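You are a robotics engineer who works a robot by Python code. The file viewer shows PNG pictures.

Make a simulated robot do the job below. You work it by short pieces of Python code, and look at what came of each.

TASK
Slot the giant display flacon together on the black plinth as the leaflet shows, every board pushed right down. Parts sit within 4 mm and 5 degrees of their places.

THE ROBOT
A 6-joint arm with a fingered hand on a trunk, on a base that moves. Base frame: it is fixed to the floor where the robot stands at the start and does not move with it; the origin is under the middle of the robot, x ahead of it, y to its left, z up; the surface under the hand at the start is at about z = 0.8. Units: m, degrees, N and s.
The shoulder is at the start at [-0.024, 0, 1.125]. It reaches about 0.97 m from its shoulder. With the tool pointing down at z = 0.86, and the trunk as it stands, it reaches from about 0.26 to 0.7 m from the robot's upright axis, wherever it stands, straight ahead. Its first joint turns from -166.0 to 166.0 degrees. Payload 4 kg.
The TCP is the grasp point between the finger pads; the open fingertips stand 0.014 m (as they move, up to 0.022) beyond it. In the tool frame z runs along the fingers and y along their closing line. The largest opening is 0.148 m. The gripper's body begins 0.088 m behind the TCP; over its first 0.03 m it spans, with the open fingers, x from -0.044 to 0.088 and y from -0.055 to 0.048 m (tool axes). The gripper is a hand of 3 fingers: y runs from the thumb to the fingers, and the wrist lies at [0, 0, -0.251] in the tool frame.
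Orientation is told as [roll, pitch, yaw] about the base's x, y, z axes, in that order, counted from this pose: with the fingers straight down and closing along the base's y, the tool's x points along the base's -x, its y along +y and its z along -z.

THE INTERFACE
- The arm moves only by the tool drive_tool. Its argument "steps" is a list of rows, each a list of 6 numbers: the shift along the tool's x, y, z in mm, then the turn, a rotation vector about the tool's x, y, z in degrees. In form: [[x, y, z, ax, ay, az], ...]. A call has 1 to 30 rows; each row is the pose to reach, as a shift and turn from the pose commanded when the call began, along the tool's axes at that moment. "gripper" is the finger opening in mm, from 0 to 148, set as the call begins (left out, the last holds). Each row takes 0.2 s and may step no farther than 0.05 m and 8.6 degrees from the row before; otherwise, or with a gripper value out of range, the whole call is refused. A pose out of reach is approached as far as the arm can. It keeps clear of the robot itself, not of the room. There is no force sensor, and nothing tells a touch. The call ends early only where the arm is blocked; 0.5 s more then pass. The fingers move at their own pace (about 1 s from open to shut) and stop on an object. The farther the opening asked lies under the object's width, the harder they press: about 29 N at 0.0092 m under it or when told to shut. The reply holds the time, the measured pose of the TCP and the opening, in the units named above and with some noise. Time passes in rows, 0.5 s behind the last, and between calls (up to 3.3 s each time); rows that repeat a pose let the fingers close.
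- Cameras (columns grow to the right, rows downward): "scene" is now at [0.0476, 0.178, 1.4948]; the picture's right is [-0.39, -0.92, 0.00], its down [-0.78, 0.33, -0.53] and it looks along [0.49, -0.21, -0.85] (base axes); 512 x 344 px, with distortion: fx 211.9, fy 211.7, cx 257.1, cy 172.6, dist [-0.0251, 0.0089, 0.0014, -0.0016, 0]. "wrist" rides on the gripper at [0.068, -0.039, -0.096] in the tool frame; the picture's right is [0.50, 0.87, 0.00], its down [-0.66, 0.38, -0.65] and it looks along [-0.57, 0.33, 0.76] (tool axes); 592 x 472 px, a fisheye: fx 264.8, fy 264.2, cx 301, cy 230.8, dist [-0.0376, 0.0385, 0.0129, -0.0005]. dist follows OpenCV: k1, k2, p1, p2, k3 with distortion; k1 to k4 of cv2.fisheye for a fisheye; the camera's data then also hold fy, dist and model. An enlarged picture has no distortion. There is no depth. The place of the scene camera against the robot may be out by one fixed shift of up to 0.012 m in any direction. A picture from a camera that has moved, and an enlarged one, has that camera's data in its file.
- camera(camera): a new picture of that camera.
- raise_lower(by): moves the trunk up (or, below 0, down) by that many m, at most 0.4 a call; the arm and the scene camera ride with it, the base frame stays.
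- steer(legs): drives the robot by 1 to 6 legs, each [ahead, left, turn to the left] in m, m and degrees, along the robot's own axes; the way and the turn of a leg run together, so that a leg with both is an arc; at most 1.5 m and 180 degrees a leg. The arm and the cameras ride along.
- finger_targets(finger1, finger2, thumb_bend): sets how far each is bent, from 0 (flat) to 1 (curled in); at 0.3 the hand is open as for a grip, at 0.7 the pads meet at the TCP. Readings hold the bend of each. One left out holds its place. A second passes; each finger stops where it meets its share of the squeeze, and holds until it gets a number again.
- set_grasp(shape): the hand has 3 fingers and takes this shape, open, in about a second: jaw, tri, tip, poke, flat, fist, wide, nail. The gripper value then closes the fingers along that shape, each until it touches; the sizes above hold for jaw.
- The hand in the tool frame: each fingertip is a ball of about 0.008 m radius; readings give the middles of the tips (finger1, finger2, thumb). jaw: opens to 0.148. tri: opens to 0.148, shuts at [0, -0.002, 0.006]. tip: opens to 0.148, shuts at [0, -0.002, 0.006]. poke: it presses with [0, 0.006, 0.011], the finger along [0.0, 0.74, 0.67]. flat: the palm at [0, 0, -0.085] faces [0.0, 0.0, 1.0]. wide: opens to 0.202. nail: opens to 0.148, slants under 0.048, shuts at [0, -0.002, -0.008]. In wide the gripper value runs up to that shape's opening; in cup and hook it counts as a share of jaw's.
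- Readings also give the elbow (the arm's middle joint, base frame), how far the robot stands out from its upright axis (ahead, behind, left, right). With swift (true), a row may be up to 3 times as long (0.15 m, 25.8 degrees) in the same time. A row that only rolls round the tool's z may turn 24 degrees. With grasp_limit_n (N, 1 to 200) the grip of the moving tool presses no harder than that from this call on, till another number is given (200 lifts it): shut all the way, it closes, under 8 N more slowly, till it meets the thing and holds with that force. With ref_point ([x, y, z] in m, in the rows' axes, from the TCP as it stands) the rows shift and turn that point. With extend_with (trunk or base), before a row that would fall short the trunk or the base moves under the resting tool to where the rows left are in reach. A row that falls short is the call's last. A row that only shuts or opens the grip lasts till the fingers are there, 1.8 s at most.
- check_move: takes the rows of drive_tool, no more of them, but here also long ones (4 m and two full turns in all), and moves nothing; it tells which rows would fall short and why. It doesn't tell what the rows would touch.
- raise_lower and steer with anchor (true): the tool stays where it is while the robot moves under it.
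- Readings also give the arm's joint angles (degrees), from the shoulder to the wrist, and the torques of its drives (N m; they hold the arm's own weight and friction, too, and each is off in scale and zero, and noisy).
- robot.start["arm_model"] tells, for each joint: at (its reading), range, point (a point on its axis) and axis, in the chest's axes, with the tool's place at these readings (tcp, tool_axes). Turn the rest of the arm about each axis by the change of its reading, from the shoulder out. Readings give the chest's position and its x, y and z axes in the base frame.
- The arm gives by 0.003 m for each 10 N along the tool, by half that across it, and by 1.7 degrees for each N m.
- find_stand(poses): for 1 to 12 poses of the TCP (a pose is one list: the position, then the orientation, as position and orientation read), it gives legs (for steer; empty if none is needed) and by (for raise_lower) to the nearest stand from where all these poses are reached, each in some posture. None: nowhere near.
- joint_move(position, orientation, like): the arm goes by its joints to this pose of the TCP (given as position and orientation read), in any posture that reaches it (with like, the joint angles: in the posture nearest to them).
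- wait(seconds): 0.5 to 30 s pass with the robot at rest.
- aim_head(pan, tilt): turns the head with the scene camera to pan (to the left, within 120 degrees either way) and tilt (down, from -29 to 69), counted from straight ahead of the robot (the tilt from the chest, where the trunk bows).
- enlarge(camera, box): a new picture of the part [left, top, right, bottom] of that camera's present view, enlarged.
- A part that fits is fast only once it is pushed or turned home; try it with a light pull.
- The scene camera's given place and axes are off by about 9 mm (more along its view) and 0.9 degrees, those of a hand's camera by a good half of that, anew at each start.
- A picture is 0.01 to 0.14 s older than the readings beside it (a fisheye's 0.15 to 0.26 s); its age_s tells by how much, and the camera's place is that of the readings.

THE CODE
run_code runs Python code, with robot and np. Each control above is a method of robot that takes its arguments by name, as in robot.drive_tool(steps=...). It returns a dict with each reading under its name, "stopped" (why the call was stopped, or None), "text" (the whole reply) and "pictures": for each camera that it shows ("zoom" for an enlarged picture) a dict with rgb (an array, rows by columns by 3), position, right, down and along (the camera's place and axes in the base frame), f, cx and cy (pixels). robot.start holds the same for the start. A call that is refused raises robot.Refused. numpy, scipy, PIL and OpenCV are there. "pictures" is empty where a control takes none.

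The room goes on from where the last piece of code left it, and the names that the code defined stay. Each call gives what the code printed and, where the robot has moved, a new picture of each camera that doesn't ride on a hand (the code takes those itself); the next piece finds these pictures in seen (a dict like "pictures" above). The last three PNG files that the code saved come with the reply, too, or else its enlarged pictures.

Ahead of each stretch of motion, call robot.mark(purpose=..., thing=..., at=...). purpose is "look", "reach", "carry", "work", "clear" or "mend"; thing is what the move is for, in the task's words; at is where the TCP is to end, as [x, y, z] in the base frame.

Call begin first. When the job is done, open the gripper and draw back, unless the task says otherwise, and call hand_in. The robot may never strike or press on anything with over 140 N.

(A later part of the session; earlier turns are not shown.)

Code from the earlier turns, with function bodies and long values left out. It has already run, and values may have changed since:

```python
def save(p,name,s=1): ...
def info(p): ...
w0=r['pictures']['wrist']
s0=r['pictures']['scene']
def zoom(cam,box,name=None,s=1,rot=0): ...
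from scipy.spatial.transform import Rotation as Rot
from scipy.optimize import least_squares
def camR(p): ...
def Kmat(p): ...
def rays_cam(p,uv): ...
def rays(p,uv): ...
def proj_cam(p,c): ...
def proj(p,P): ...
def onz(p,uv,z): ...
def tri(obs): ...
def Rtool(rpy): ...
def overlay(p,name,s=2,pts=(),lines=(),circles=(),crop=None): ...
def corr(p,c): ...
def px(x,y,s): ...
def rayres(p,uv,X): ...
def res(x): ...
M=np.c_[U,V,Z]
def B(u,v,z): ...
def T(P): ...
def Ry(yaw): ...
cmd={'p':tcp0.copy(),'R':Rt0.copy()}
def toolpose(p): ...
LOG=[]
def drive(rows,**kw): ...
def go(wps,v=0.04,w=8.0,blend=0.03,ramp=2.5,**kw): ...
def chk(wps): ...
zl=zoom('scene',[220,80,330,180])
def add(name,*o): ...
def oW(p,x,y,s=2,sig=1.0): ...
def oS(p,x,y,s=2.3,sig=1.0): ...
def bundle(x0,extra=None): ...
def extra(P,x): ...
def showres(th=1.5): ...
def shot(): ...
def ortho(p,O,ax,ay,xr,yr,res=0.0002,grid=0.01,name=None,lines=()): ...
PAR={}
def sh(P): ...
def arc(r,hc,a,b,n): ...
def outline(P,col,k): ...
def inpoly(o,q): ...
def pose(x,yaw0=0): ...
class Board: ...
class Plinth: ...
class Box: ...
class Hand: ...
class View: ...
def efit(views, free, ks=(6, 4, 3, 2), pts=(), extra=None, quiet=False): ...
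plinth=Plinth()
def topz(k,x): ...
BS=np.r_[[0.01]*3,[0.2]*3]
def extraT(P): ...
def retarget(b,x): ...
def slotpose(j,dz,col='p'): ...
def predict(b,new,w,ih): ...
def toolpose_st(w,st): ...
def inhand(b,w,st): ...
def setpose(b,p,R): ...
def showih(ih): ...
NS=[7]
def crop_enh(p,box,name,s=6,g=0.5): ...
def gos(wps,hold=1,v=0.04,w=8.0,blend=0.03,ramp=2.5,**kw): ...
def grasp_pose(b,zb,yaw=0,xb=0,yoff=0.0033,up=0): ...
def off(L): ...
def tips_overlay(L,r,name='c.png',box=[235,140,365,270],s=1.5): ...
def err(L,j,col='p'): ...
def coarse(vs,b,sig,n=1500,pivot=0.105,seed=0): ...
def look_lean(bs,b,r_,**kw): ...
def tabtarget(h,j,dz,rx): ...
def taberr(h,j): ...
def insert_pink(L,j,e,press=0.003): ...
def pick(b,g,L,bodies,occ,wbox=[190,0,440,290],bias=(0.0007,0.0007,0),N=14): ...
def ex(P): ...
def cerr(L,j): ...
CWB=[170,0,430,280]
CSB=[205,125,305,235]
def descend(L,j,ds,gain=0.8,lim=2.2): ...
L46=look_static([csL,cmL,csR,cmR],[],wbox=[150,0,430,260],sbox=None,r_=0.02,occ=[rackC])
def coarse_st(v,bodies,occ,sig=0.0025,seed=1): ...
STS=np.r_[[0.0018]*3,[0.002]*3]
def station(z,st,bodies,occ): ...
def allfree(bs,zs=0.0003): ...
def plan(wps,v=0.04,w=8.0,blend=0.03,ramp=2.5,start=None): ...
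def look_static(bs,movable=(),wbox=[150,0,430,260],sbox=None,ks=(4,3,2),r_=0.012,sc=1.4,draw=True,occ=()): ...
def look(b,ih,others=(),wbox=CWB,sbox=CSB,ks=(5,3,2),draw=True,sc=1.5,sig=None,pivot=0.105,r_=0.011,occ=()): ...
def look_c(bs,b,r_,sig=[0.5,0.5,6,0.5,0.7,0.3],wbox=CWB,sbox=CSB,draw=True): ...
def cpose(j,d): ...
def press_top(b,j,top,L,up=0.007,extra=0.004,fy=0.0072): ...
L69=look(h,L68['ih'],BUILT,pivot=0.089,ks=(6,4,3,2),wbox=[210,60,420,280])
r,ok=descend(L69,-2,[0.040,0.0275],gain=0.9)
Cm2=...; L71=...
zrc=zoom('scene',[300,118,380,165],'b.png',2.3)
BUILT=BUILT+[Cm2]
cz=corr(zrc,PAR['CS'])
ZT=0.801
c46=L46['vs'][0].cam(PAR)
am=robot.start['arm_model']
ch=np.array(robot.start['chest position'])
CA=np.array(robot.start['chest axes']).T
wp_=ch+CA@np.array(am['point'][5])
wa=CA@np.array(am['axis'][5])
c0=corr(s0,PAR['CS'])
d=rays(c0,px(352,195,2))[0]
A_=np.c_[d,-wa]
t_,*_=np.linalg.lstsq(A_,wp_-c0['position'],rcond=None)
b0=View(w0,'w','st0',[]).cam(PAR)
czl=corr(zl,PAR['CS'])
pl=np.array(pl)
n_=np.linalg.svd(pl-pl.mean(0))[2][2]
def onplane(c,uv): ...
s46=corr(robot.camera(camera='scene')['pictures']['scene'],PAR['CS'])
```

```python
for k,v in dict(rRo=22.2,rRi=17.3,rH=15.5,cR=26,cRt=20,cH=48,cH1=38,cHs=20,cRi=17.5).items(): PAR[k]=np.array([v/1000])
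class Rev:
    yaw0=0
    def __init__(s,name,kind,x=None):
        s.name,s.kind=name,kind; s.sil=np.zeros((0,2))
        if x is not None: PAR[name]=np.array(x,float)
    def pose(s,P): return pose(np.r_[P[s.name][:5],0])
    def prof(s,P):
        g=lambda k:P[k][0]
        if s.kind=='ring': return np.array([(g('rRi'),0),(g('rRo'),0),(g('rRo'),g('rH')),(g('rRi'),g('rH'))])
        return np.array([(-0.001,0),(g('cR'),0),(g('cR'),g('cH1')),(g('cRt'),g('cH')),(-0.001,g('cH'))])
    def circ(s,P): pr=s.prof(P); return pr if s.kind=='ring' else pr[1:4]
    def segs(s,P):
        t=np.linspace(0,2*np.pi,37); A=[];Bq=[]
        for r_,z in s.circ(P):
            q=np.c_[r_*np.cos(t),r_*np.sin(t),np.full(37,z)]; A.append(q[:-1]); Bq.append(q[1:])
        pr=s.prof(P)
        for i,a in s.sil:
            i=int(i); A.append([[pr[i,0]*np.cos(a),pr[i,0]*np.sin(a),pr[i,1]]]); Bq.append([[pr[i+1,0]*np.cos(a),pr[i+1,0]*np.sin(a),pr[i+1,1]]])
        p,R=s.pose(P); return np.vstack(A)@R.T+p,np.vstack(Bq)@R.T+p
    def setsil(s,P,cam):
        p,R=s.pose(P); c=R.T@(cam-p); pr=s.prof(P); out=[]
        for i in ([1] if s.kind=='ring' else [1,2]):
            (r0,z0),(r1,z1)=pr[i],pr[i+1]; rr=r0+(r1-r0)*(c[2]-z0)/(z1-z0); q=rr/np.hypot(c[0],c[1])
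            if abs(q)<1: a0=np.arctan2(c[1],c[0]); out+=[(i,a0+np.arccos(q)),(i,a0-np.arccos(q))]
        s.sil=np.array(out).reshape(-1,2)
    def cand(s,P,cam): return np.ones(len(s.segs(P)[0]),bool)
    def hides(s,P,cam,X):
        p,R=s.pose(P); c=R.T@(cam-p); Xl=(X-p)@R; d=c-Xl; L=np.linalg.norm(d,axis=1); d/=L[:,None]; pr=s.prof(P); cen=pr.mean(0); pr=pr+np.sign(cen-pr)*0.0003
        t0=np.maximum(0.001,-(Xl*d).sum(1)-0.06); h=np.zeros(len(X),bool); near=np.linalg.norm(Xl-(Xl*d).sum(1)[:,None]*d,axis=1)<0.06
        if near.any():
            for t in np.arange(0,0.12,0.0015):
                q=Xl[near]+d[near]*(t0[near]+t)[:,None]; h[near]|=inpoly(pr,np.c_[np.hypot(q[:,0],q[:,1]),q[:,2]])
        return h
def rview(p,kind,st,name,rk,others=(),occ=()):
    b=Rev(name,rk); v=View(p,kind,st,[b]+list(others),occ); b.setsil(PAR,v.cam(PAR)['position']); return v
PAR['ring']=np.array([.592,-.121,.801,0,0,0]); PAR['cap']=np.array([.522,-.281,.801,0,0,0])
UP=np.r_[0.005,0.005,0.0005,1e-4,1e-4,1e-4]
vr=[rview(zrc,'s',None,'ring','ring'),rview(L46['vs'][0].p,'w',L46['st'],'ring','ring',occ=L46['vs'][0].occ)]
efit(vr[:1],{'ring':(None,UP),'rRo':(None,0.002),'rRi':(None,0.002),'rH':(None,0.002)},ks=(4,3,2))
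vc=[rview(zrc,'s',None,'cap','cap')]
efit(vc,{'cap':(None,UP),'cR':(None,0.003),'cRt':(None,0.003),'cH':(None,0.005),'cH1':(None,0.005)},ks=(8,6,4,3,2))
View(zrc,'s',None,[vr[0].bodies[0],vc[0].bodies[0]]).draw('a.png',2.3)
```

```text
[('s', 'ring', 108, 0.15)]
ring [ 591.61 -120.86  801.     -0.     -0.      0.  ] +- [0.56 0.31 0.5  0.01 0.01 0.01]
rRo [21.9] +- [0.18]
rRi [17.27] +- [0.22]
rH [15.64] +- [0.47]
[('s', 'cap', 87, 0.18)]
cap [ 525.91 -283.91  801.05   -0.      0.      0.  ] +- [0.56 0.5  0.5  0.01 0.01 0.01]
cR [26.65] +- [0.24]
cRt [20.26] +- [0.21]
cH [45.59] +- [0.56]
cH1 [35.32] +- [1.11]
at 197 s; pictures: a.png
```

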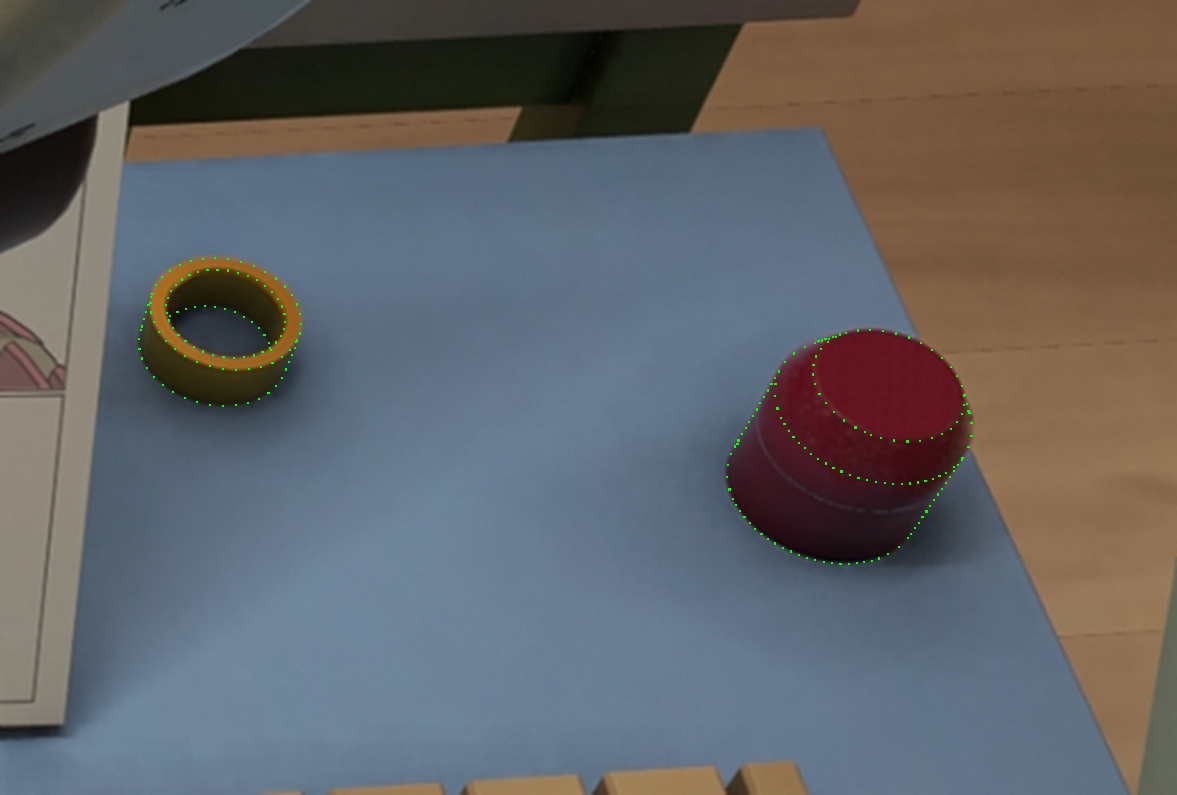

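```python
import inspect
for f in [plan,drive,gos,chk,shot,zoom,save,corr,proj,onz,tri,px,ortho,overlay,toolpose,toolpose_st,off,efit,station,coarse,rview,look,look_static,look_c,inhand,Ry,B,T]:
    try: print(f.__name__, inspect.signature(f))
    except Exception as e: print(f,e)
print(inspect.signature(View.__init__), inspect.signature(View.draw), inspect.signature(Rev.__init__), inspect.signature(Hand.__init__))
print(T(cmd['p']), M.T@cmd['R'])
print({k:np.round(v,4) for k,v in PAR.items() if k in ['ring','cap','rRo','rRi','rH','cR','cRt','cH','cH1','CS','CW']})
print(len(LOG), LOG[-1].keys() if isinstance(LOG[-1],dict) else type(LOG[-1]))
print(LOG[-1]['text'] if isinstance(LOG[-1],dict) and 'text' in LOG[-1] else '')
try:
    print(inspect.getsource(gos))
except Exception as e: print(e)
```

```text
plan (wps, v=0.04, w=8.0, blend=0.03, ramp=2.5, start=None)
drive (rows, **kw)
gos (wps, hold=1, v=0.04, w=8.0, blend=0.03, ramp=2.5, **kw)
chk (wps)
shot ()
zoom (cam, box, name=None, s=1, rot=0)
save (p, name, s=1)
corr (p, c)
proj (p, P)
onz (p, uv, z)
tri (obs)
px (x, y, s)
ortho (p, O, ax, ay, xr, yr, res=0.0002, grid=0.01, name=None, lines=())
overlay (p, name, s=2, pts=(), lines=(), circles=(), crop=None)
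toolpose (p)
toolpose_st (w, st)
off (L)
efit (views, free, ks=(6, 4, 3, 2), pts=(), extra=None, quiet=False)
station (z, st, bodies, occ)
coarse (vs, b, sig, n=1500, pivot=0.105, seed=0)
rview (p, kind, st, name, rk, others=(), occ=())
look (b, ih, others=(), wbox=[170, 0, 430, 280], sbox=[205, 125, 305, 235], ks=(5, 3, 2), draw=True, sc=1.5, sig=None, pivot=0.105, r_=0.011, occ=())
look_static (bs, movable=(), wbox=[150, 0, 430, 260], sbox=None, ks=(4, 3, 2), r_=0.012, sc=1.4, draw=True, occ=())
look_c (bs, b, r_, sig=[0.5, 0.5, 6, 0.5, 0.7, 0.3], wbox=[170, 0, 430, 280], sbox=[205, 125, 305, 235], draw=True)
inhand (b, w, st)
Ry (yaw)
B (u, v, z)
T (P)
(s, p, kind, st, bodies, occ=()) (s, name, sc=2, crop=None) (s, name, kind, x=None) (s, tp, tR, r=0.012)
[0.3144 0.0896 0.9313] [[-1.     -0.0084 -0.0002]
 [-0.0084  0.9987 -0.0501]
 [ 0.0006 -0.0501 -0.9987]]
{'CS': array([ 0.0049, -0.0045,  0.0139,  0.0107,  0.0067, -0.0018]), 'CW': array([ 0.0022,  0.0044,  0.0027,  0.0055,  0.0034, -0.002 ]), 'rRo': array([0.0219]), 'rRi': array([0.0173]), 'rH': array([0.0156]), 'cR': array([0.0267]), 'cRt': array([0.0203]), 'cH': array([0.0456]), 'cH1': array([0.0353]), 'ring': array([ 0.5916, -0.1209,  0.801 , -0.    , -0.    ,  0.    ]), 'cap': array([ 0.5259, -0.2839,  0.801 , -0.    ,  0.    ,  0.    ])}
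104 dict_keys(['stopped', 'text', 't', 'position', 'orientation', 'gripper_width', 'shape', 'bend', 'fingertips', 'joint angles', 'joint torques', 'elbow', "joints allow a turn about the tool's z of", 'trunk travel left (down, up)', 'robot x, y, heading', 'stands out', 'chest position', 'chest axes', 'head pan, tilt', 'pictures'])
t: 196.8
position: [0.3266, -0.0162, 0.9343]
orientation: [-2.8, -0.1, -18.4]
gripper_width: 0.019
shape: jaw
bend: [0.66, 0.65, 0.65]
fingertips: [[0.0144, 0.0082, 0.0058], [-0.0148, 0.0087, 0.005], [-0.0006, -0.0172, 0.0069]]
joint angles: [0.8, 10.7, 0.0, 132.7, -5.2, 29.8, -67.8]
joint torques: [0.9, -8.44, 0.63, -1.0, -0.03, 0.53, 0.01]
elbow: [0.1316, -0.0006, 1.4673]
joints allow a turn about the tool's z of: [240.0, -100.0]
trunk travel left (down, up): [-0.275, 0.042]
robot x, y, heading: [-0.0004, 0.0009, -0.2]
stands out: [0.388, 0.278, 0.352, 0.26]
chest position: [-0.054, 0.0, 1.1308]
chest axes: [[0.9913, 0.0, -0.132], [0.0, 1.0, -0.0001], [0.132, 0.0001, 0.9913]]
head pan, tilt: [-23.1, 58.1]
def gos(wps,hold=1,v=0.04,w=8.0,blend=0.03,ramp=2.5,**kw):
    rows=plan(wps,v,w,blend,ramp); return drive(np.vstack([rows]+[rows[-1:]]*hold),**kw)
at 197 s; pictures: none, as the robot has not moved
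```

```python
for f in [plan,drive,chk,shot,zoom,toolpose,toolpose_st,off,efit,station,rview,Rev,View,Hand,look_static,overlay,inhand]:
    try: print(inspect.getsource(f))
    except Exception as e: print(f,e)
p=robot.camera(camera='scene')['pictures']['scene']
save(p,'s.png',2)
```

```text
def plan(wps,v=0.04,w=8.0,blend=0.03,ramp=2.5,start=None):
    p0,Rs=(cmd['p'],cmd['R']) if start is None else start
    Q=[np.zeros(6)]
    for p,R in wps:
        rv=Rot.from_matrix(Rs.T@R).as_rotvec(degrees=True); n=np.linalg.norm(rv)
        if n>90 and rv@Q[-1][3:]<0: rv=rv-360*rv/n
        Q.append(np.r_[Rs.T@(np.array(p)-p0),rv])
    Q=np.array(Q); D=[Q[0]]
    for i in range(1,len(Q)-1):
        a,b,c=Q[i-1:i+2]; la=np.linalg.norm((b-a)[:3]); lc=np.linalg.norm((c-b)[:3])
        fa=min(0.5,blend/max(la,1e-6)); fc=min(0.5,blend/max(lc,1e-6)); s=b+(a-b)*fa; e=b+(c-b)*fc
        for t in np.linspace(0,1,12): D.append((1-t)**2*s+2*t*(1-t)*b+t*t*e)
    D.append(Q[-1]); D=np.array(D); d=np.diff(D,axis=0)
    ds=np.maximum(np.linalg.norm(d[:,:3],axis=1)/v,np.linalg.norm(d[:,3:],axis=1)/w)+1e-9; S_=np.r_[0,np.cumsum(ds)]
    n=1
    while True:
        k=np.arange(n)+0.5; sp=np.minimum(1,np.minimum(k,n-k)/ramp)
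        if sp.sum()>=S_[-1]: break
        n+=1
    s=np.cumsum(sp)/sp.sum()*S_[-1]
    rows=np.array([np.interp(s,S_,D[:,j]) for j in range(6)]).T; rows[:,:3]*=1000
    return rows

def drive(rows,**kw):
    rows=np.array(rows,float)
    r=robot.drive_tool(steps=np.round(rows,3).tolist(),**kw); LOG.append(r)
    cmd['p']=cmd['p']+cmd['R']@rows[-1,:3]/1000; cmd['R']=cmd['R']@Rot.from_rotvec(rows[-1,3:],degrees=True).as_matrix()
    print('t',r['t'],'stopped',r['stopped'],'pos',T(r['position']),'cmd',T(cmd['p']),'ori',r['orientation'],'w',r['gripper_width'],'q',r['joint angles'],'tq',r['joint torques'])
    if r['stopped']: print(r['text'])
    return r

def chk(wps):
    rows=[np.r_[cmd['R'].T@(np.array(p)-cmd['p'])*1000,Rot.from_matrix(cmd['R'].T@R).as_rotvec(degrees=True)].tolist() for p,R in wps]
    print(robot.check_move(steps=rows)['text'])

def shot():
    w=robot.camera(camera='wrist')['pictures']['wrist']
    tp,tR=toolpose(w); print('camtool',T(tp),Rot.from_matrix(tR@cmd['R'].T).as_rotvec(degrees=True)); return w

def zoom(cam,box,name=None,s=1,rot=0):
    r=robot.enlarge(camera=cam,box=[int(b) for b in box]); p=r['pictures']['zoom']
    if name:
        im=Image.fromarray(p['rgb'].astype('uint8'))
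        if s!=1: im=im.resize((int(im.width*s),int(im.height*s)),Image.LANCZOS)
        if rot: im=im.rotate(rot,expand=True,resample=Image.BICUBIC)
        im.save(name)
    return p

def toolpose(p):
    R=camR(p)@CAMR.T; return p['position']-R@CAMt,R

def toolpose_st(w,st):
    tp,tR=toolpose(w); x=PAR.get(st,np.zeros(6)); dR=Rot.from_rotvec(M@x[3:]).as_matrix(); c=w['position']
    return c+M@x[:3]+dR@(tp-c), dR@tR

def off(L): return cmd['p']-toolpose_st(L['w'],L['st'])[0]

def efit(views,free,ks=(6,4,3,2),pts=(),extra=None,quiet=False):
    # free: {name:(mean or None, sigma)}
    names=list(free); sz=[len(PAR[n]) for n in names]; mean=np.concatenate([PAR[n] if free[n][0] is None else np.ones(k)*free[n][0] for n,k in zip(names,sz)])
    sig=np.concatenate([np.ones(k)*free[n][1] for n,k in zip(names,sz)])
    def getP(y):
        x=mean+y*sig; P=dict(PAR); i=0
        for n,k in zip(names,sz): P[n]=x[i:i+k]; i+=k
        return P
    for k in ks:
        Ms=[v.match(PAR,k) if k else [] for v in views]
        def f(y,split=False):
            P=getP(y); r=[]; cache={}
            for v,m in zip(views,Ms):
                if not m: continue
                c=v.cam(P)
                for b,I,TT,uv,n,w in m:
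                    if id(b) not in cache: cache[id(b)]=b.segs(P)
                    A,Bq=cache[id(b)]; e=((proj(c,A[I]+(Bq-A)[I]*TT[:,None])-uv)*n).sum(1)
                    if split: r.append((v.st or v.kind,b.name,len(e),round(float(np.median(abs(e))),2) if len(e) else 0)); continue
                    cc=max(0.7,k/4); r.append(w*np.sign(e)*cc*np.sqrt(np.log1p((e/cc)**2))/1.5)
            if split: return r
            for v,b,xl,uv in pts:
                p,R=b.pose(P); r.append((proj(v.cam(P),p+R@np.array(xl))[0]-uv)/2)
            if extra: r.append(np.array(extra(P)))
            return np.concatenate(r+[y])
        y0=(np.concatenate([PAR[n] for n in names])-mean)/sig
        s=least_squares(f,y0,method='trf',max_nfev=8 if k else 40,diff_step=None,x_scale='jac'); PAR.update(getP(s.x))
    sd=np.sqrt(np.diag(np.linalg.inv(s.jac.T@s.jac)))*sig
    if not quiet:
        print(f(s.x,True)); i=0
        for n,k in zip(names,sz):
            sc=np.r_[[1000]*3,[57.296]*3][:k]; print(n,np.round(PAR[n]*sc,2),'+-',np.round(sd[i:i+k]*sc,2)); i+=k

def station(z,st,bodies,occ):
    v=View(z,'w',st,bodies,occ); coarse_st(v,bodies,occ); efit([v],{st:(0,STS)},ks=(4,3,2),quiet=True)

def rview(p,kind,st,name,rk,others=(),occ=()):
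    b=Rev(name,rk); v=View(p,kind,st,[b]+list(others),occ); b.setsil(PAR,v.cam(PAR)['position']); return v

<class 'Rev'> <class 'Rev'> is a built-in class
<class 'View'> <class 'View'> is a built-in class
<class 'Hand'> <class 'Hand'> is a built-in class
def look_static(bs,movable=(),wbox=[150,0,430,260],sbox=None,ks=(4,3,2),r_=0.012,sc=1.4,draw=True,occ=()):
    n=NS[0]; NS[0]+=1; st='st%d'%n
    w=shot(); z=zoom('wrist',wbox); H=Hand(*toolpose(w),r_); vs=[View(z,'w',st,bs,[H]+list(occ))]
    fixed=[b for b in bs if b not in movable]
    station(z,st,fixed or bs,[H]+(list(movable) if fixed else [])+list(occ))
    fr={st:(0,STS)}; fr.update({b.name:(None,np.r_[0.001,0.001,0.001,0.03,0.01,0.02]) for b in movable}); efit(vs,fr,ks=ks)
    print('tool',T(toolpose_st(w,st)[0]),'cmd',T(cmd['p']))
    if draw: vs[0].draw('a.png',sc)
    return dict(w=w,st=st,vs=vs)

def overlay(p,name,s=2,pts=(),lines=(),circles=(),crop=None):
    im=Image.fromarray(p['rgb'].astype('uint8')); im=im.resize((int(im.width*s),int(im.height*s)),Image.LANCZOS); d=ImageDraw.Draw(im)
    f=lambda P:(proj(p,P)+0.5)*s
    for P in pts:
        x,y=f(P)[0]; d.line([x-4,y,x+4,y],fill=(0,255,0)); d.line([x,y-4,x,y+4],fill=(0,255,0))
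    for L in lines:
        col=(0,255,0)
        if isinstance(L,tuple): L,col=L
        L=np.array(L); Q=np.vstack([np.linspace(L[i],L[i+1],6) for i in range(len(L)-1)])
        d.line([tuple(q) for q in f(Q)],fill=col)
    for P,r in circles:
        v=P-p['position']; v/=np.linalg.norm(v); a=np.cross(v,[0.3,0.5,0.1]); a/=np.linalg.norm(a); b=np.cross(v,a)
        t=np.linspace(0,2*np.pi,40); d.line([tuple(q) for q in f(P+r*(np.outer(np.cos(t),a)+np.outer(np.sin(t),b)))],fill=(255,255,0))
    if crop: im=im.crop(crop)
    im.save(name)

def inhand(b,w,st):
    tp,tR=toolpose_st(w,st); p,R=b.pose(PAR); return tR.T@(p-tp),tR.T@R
at 197 s; pictures: s.png
```

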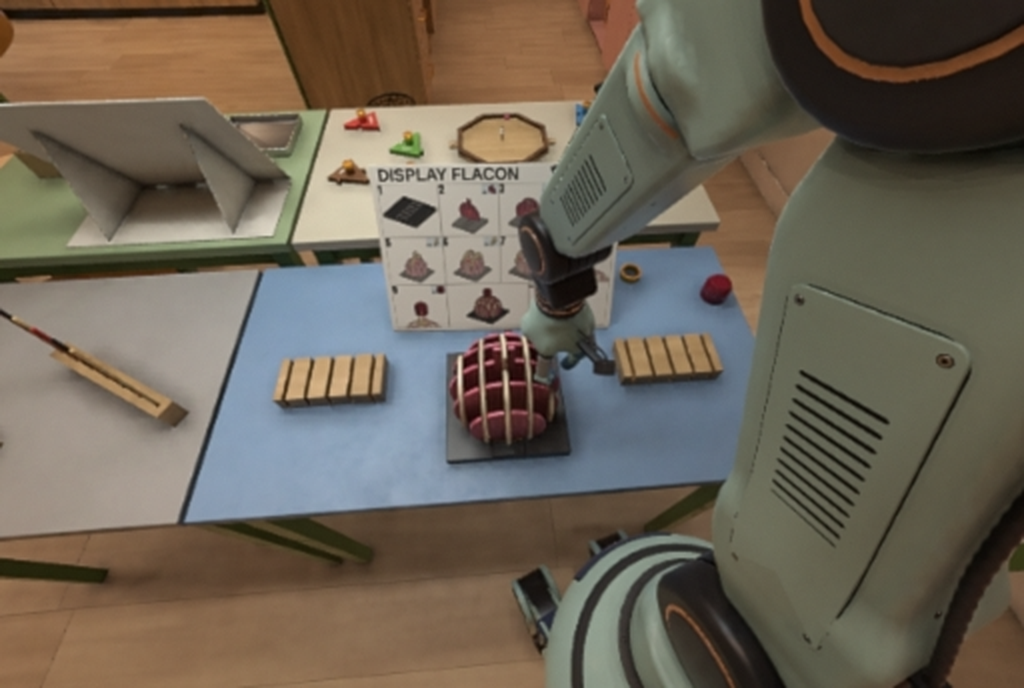

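```python
Rr=Rot.from_rotvec(M@np.array([2.0,0,0]),degrees=True).as_matrix()@Ry(0)
print(M.T@Rr)
chk([(B(0.3144,0.086,0.97),Ry(0)),(B(0.47,-0.128,0.94),Rr),(B(0.594,-0.123,0.86),Rr),(B(0.594,-0.121,0.8185),Rr),(B(0.57,-0.125,0.92),Rr),(B(0.45,-0.11,1.0),Rr),(B(0.314,0.165,1.02),Rr),(B(0.314,0.165,0.967),Rr),(B(0.528,-0.284,0.88),Rr),(B(0.528,-0.284,0.835),Rr),(B(0.314,0.165,1.05),Rr)])
print(STS,BS,CWB,CSB)
```

```text
[[-1.      0.      0.    ]
 [ 0.      0.9994  0.0349]
 [ 0.      0.0349 -0.9994]]
every row is in reach
fingertips at the last pose, as now bent (base frame): [[0.339, 0.068, 1.045], [0.367, 0.058, 1.045], [0.345, 0.04, 1.043]]
[0.0018 0.0018 0.0018 0.002  0.002  0.002 ] [0.01 0.01 0.01 0.2  0.2  0.2 ] [170, 0, 430, 280] [205, 125, 305, 235]
at 197 s; pictures: scene
```

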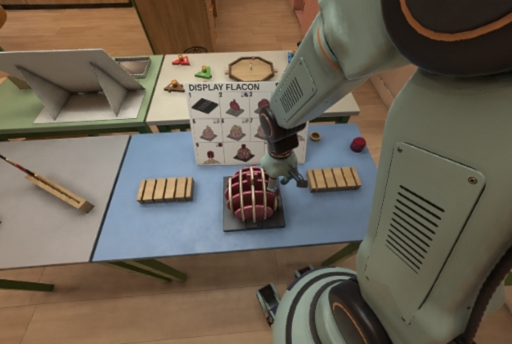

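```python
robot.mark(purpose='clear',thing='small cream board',at=B(0.3144,0.087,0.962).tolist())
gos([(B(0.3144,0.087,0.962),cmd['R'])],hold=0,ramp=1.5)
robot.mark(purpose='reach',thing='gold ring',at=B(0.594,-0.122,0.8185).tolist())
gos([(B(0.335,0.03,0.975),Ry(0)),(B(0.47,-0.128,0.94),Rr),(B(0.588,-0.125,0.875),Rr),(B(0.594,-0.123,0.855),Rr)],hold=2,blend=0.05,gripper=64)
w=shot(); save(w,'w.png',1.5)
z=zoom('wrist',[170,40,430,320],'z.png')
print(LOG[-1]['fingertips'])
```

```text
t 197.8 stopped None pos [0.3154 0.0871 0.9621] cmd [0.3144 0.087  0.962 ] ori [-3.1, 0.1, -18.4] w 0.018 q [1.0, 6.8, 0.0, 131.7, -4.7, 34.9, -68.7] tq [0.07, -10.53, 0.48, -4.61, -0.03, 0.06, 0.04]
t 200.9 stopped None pos [ 0.5937 -0.124   0.8548] cmd [ 0.594 -0.123  0.855] ori [2.0, 0.0, -18.7] w 0.0636 q [30.2, 51.1, 0.0, 71.3, 7.3, 51.7, -105.9] tq [1.87, -23.37, 0.44, -5.52, 0.12, -0.09, -0.01]
camtool [ 0.5918 -0.1247  0.8546] [-0.0299  0.1566 -0.0085]
[[0.0343, 0.02, 0.0062], [-0.0347, 0.0196, 0.0061], [-0.0002, -0.0408, 0.007]]
at 201 s; pictures: scene, w.png, z.png
```

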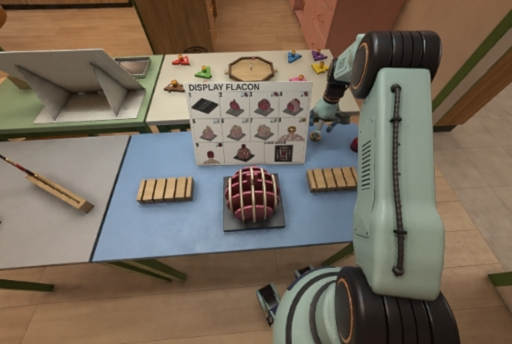

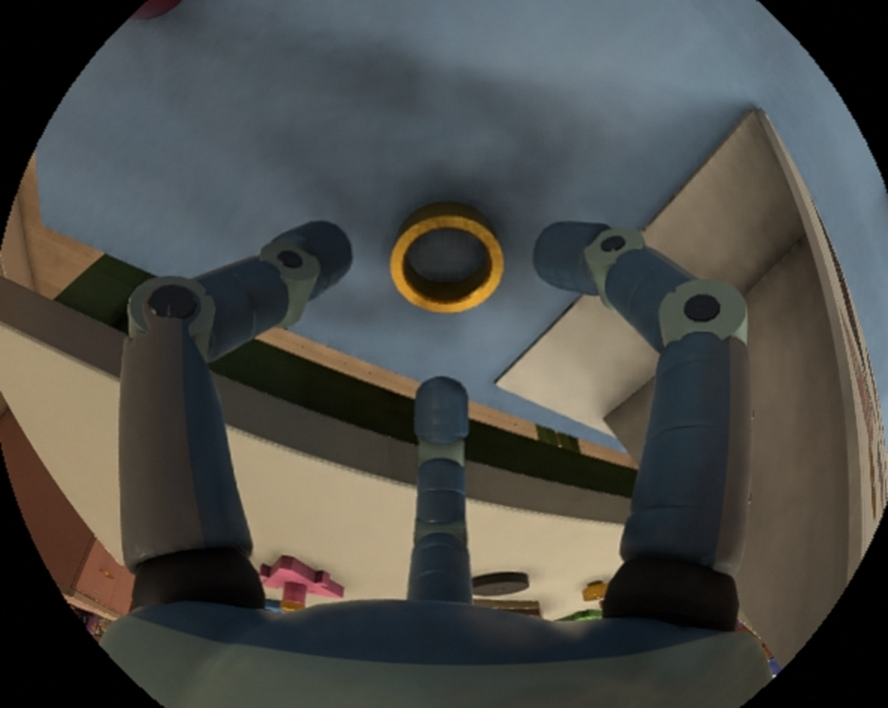

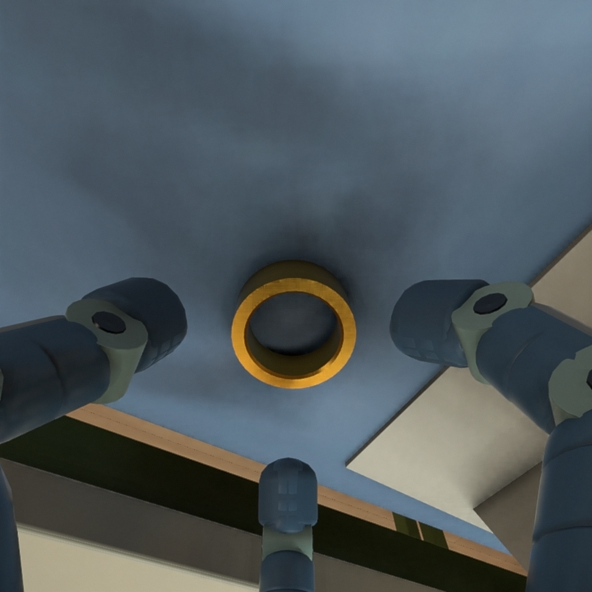

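```python
z=zoom('wrist',[245,115,355,225])
ring0=PAR['ring'].copy()
n=NS[0]; NS[0]+=1; st='st%d'%n; PAR[st]=np.zeros(6)
v=rview(z,'w',st,'ring','ring'); v.draw('a0.png',1)
efit([v],{'ring':(None,np.r_[0.005,0.005,0.0003,0.002,0.002,1e-4])},ks=(25,16,8,5))
v=rview(z,'w',st,'ring','ring')
efit([v],{'ring':(None,np.r_[0.005,0.005,0.0003,0.002,0.002,1e-4]),'rRo':(None,0.001),'rRi':(None,0.001),'rH':(None,0.001)},ks=(8,5,4))
v.draw('a.png',1.5)
print('tool',T(toolpose_st(w,st)[0]))
```

```text
[('st72', 'ring', 397, 0.65)]
ring [ 592.99 -120.91  802.06   -0.06    0.02    0.  ] +- [0.05 0.03 0.09 0.08 0.08 0.01]
[('st72', 'ring', 399, 0.31)]
ring [ 592.7  -121.09  802.07    0.     -0.07   -0.  ] +- [0.14 0.09 0.3  0.08 0.09 0.01]
rRo [21.75] +- [0.05]
rRi [17.46] +- [0.04]
rH [16.33] +- [0.1]
tool [ 0.5918 -0.1247  0.8546]
at 201 s; pictures: a0.png, a.png
```

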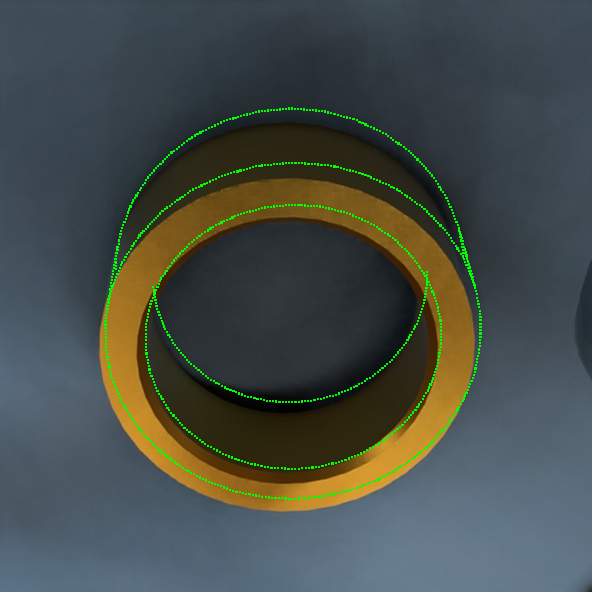

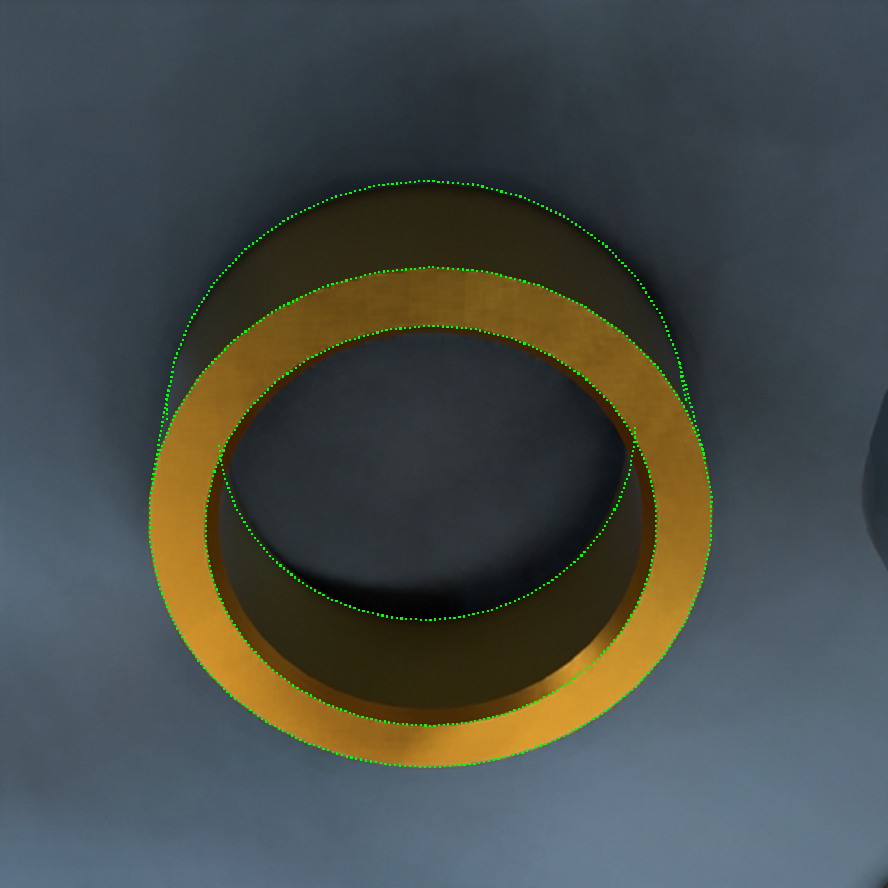

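```python
for b in BUILT:
    A,Bq=b.segs(PAR); P=np.array([T(a) for a in A]); top=P[:,2].max()
    print(b.name, np.round(T(b.pose(PAR)[0]),4), 'top',round(top,4))
for b in BUILT:
    A,Bq=b.segs(PAR); P=np.array([T(a) for a in A])
    if P[:,2].max()>0.98:
        Q=P[P[:,2]>0.935]; Q=np.round((Q-[0.3117,0.1651,0])*1000,1); print(b.name); print(np.unique(Q,axis=0).tolist())
```

```text
Pm2 [0.2436 0.1655 0.8229] top 0.9211
Pm1 [0.2778 0.1651 0.8228] top 0.9456
P0 [0.3118 0.1651 0.8228] top 0.9868
Pp1 [0.3456 0.1652 0.8228] top 0.9455
Pp2 [0.3796 0.1652 0.8228] top 0.921
C0 [0.3116 0.1652 0.823 ] top 0.987
Cm1 [0.3119 0.1318 0.8231] top 0.9461
Cp1 [0.3116 0.1993 0.8241] top 0.9471
Cp2 [0.3116 0.2333 0.8228] top 0.9213
Cm2 [0.3122 0.0972 0.823 ] top 0.9215
P0
[[-2.5, 47.2, 938.9], [-2.4, 15.8, 950.9], [-2.4, 15.8, 984.8], [-2.4, 22.4, 949.5], [-2.4, 28.9, 945.7], [-2.4, 28.9, 947.6], [-2.4, 30.9, 937.7], [-2.4, 36.9, 937.7], [-2.4, 38.4, 943.7], [-2.3, -5.2, 986.8], [-2.3, -3.1, 978.8], [-2.3, 2.9, 978.8], [-2.3, 4.8, 986.8], [-2.3, 13.8, 986.8], [-2.2, -29.1, 945.7], [-2.2, -29.1, 947.5], [-2.2, -22.7, 949.5], [-2.2, -16.1, 950.9], [-2.2, -16.1, 984.8], [-2.2, -14.1, 986.8], [-2.1, -47.4, 938.9], [-2.1, -38.6, 943.7], [-2.1, -37.1, 937.7], [-2.1, -31.1, 937.7], [2.3, 47.2, 938.9], [2.4, 15.8, 950.9], [2.4, 15.8, 984.8], [2.4, 22.4, 949.5], [2.4, 28.9, 945.7], [2.4, 28.9, 947.6], [2.4, 30.9, 937.7], [2.4, 36.9, 937.7], [2.4, 38.4, 943.7], [2.5, -5.1, 986.8], [2.5, -3.1, 978.8], [2.5, 2.9, 978.8], [2.5, 4.9, 986.8], [2.5, 13.8, 986.8], [2.6, -31.1, 937.7], [2.6, -29.1, 945.7], [2.6, -29.1, 947.5], [2.6, -22.6, 949.5], [2.6, -16.1, 950.9], [2.6, -16.1, 984.8], [2.6, -14.1, 986.8], [2.7, -47.4, 938.9], [2.7, -38.6, 943.7], [2.7, -37.1, 937.7]]
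C0
[[-51.1, -2.4, 936.6], [-51.1, 2.4, 936.6], [-40.1, -2.4, 943.1], [-40.1, 2.4, 943.1], [-28.3, -2.4, 948.0], [-28.3, 2.4, 948.0], [-15.9, -2.4, 951.2], [-15.9, -2.4, 985.0], [-15.9, 2.4, 951.2], [-15.9, 2.4, 985.0], [-13.9, -2.4, 987.0], [-13.9, 2.4, 987.0], [0.0, -2.5, 987.0], [0.1, 2.3, 987.0], [14.0, -2.5, 987.0], [14.0, 2.3, 987.0], [16.0, -2.5, 985.0], [16.0, -2.4, 951.1], [16.0, 2.3, 985.0], [16.0, 2.4, 951.1], [28.3, -2.5, 948.0], [28.4, 2.3, 948.0], [40.2, -2.5, 943.1], [40.2, 2.3, 943.1], [51.1, -2.5, 936.5], [51.1, 2.3, 936.6]]
at 201 s; pictures: none, as the robot has not moved
```

```python
gos([(B(0.5952,-0.1195,0.838),Rr),(B(0.5952,-0.1192,0.8192),Rr)],hold=0,v=0.02,ramp=1.5)
drive([[0]*6],gripper=0,grasp_limit_n=10)
print(LOG[-1]['fingertips'],LOG[-1]['bend'])
w=shot(); z=zoom('wrist',[200,150,400,350],'z.png',1.5)
```

```text
t 202.0 stopped None pos [ 0.5957 -0.1191  0.8192] cmd [ 0.5952 -0.1192  0.8192] ori [2.0, 0.0, -18.7] w 0.0636 q [29.6, 54.8, 0.0, 70.3, 7.6, 48.9, -105.7] tq [1.85, -24.24, 0.79, -5.32, 0.01, -0.11, 0.06]
t 203.7 stopped None pos [ 0.5956 -0.1191  0.8193] cmd [ 0.5952 -0.1192  0.8192] ori [2.0, 0.0, -18.7] w 0.0399 q [29.6, 54.7, 0.0, 70.4, 7.6, 48.8, -105.7] tq [2.09, -23.29, 0.56, -5.44, 0.06, -0.05, -0.05]
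[[0.0238, 0.0138, 0.0047], [-0.0242, 0.0149, 0.0045], [0.0003, -0.0247, 0.0052]] [0.59, 0.59, 0.6]
camtool [ 0.5947 -0.1196  0.8193] [0.0237 0.1999 0.1161]
at 204 s; pictures: scene, z.png
```

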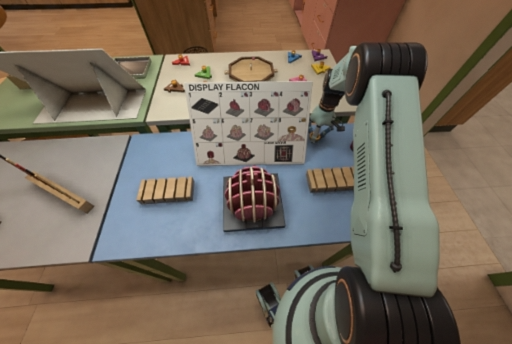

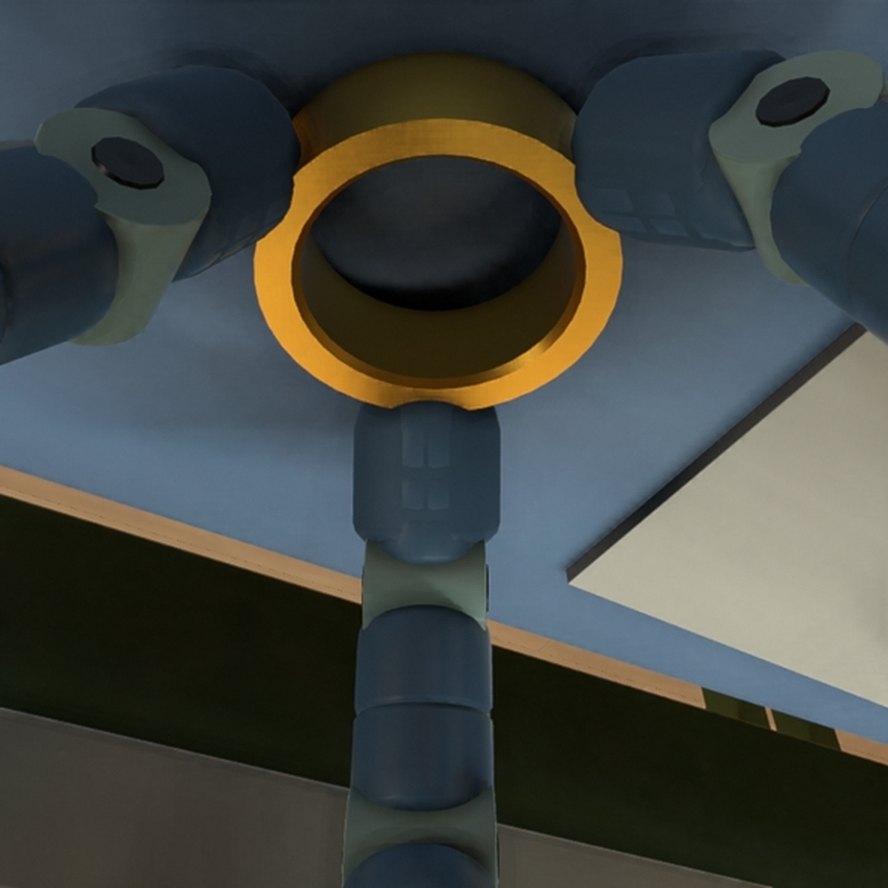

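```python
def fit_inhand(name,z,w,ks=(20,12,6,4),shape=(),sig=np.r_[0.004,0.004,0.004,0.05,0.05,1e-4],st=None,r_=0.026,draw='a.png',sc=1.5):
    if st is None:
        st='st%d'%NS[0]; NS[0]+=1; PAR[st]=np.zeros(6)
    H=Hand(*toolpose_st(w,st),r_)
    for kk in (ks[:2],ks[2:]):
        v=rview(z,'w',st,name,name,occ=[H]); fr={name:(None,sig)}
        if kk==ks[2:]: fr.update({k:(None,0.001) for k in shape})
        efit([v],fr,ks=kk,quiet=(kk==ks[:2]))
    if draw: v.draw(draw,sc)
    ih=inhand(Rev(name,name),w,st); print('in hand',np.round(ih[0]*1000,1),'axis',np.round(ih[1][:,2],4)); return ih
PAR['rRo'][:]=0.0219; PAR['rRi'][:]=0.0176; PAR['rH'][:]=0.0162
ih=fit_inhand('ring',z,w,shape=('rRi','rH'),r_=0.03)
```

```text
[('st73', 'ring', 108, 1.23)]
ring [ 595.16 -119.6   797.5     2.22    0.04   -0.  ] +- [0.46 0.34 0.95 0.5  0.73 0.01]
rRi [17.92] +- [0.15]
rH [17.48] +- [0.47]
in hand [-0.6 -0.8 21.8] axis [ 0.0028 -0.0045 -1.    ]
at 204 s; pictures: a.png
```

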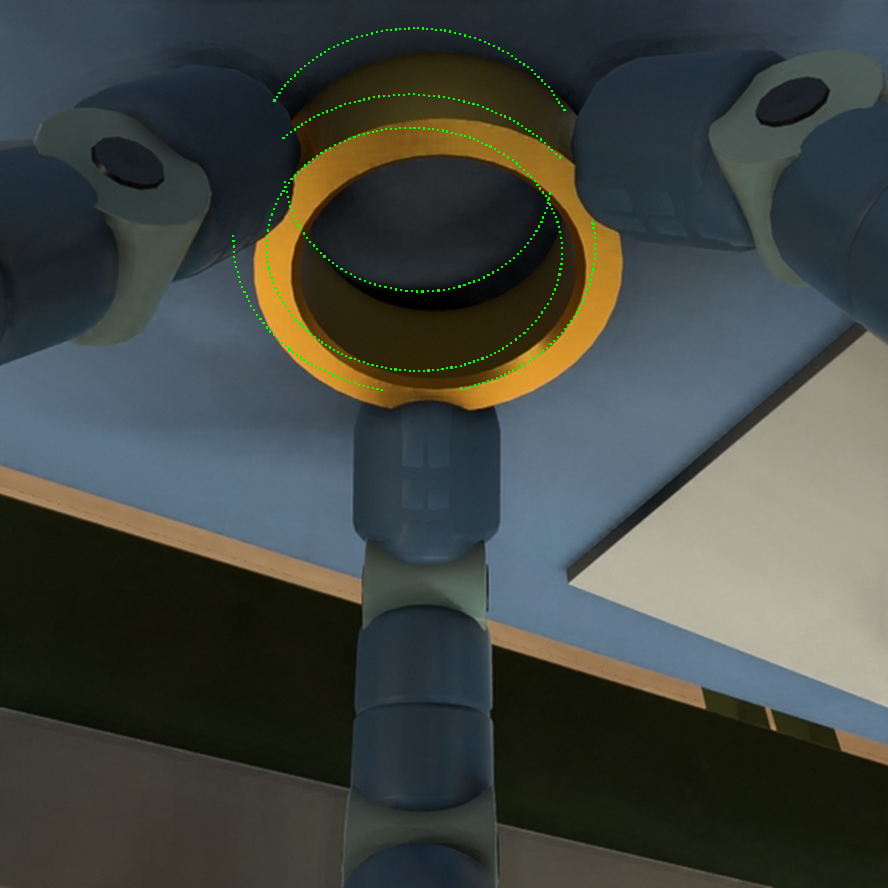

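```python
PAR['rRo'][:]=0.0219; PAR['rRi'][:]=0.0176; PAR['rH'][:]=0.0162
def init_rev(name,z,circ_pts,st=None,sig=np.r_[0.02,0.02,0.02,0.03,0.03,1e-4]):
    # circ_pts: list of (radius,height,[pixels]) ; fit pose so that pixels lie on circles
    c=View(z,'w',st,[],()).cam(PAR); x0=PAR[name].copy(); b=Rev(name,name); t=np.linspace(0,2*np.pi,721)
    def f(y):
        P=dict(PAR); P[name]=x0+y*sig; p,R=b.pose(P); r=[]
        for rad,h,pts in circ_pts:
            q=proj(c,np.c_[rad*np.cos(t),rad*np.sin(t),np.full(len(t),h)]@R.T+p)
            for uv in pts:
                d=np.linalg.norm(q-uv,axis=1); i=int(np.clip(d.argmin(),1,len(t)-2)); tg=q[i+1]-q[i-1]; tg/=np.linalg.norm(tg); e=np.array(uv)-q[i]
                r.append(e[0]*tg[1]-e[1]*tg[0])
        return np.r_[r,y]
    s=least_squares(f,np.zeros(6)); PAR[name]=x0+s.x*sig; print(np.round(s.fun,1),np.round(PAR[name],4))
PAR['ring']=np.r_[0.5955,-0.118,0.801,0,0,0]
init_rev('ring',z,[(0.0219,0.0162,[np.array(a)/1.5 for a in [(254,262),(622,262),(440,119),(370,403),(510,402)]]),(0.0219,0,[np.array((437,53))/1.5])])
ih=fit_inhand('ring',z,w,ks=(6,5,4,3),shape=('rRi','rH'),r_=0.03)
```

```text
[-0.4 -0.2 -0.2  0.4 -0.2  0.4 -0.   0.1  0.   0.5  0.1  0. ] [ 0.5947 -0.1169  0.802   0.0162  0.0022  0.    ]
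[('st74', 'ring', 181, 0.19)]
ring [ 594.41 -117.4   802.36   -0.05   -0.02    0.  ] +- [0.21 0.14 0.43 0.27 0.28 0.01]
rRi [17.56] +- [0.05]
rH [16.13] +- [0.23]
in hand [ 0.2  1.6 17. ] axis [ 0.0038  0.0351 -0.9994]
at 204 s; pictures: a.png
```

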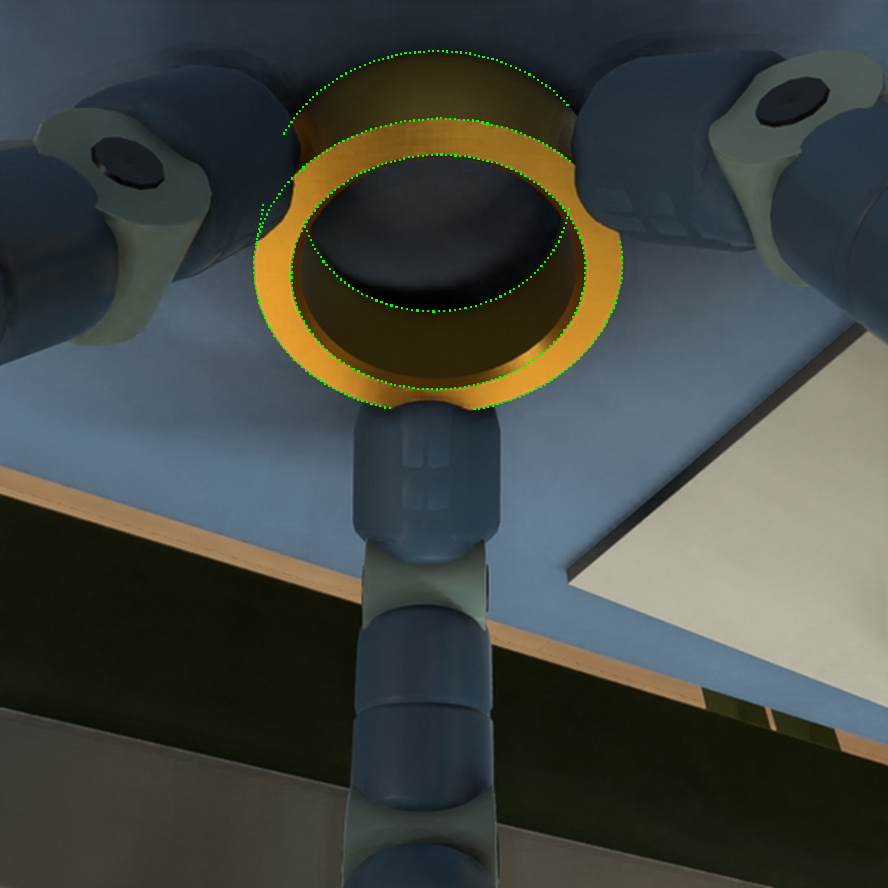

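```python
ihR=ih
robot.mark(purpose='carry',thing='gold ring',at=B(0.3145,0.163,0.968).tolist())
gos([(B(0.594,-0.121,0.86),Rr),(B(0.47,-0.125,0.97),Rr),(B(0.37,0.02,1.035),Rr),(B(0.3145,0.163,1.04),Rr),(B(0.3145,0.163,1.012),Rr)],hold=2,blend=0.05)
w=shot(); z=zoom('wrist',[170,40,430,320],'z.png',1.5)
zs=zoom('scene',[215,130,295,210],'zs.png',1.5)
print(LOG[-1]['fingertips'])
```

```text
t 207.7 stopped None pos [0.3164 0.1632 1.0109] cmd [0.3145 0.163  1.012 ] ori [2.0, 0.0, -18.7] w 0.0398 q [-7.2, 3.5, 0.0, 125.2, 1.2, 42.9, -65.0] tq [0.04, -10.87, 0.54, -5.06, 0.15, -0.06, 0.03]
camtool [0.3153 0.1627 1.0108] [ 0.0205  0.1501 -0.0365]
[[0.0238, 0.0138, 0.0047], [-0.0242, 0.0149, 0.0045], [0.0003, -0.0247, 0.0052]]
at 208 s; pictures: scene, z.png, zs.png
```

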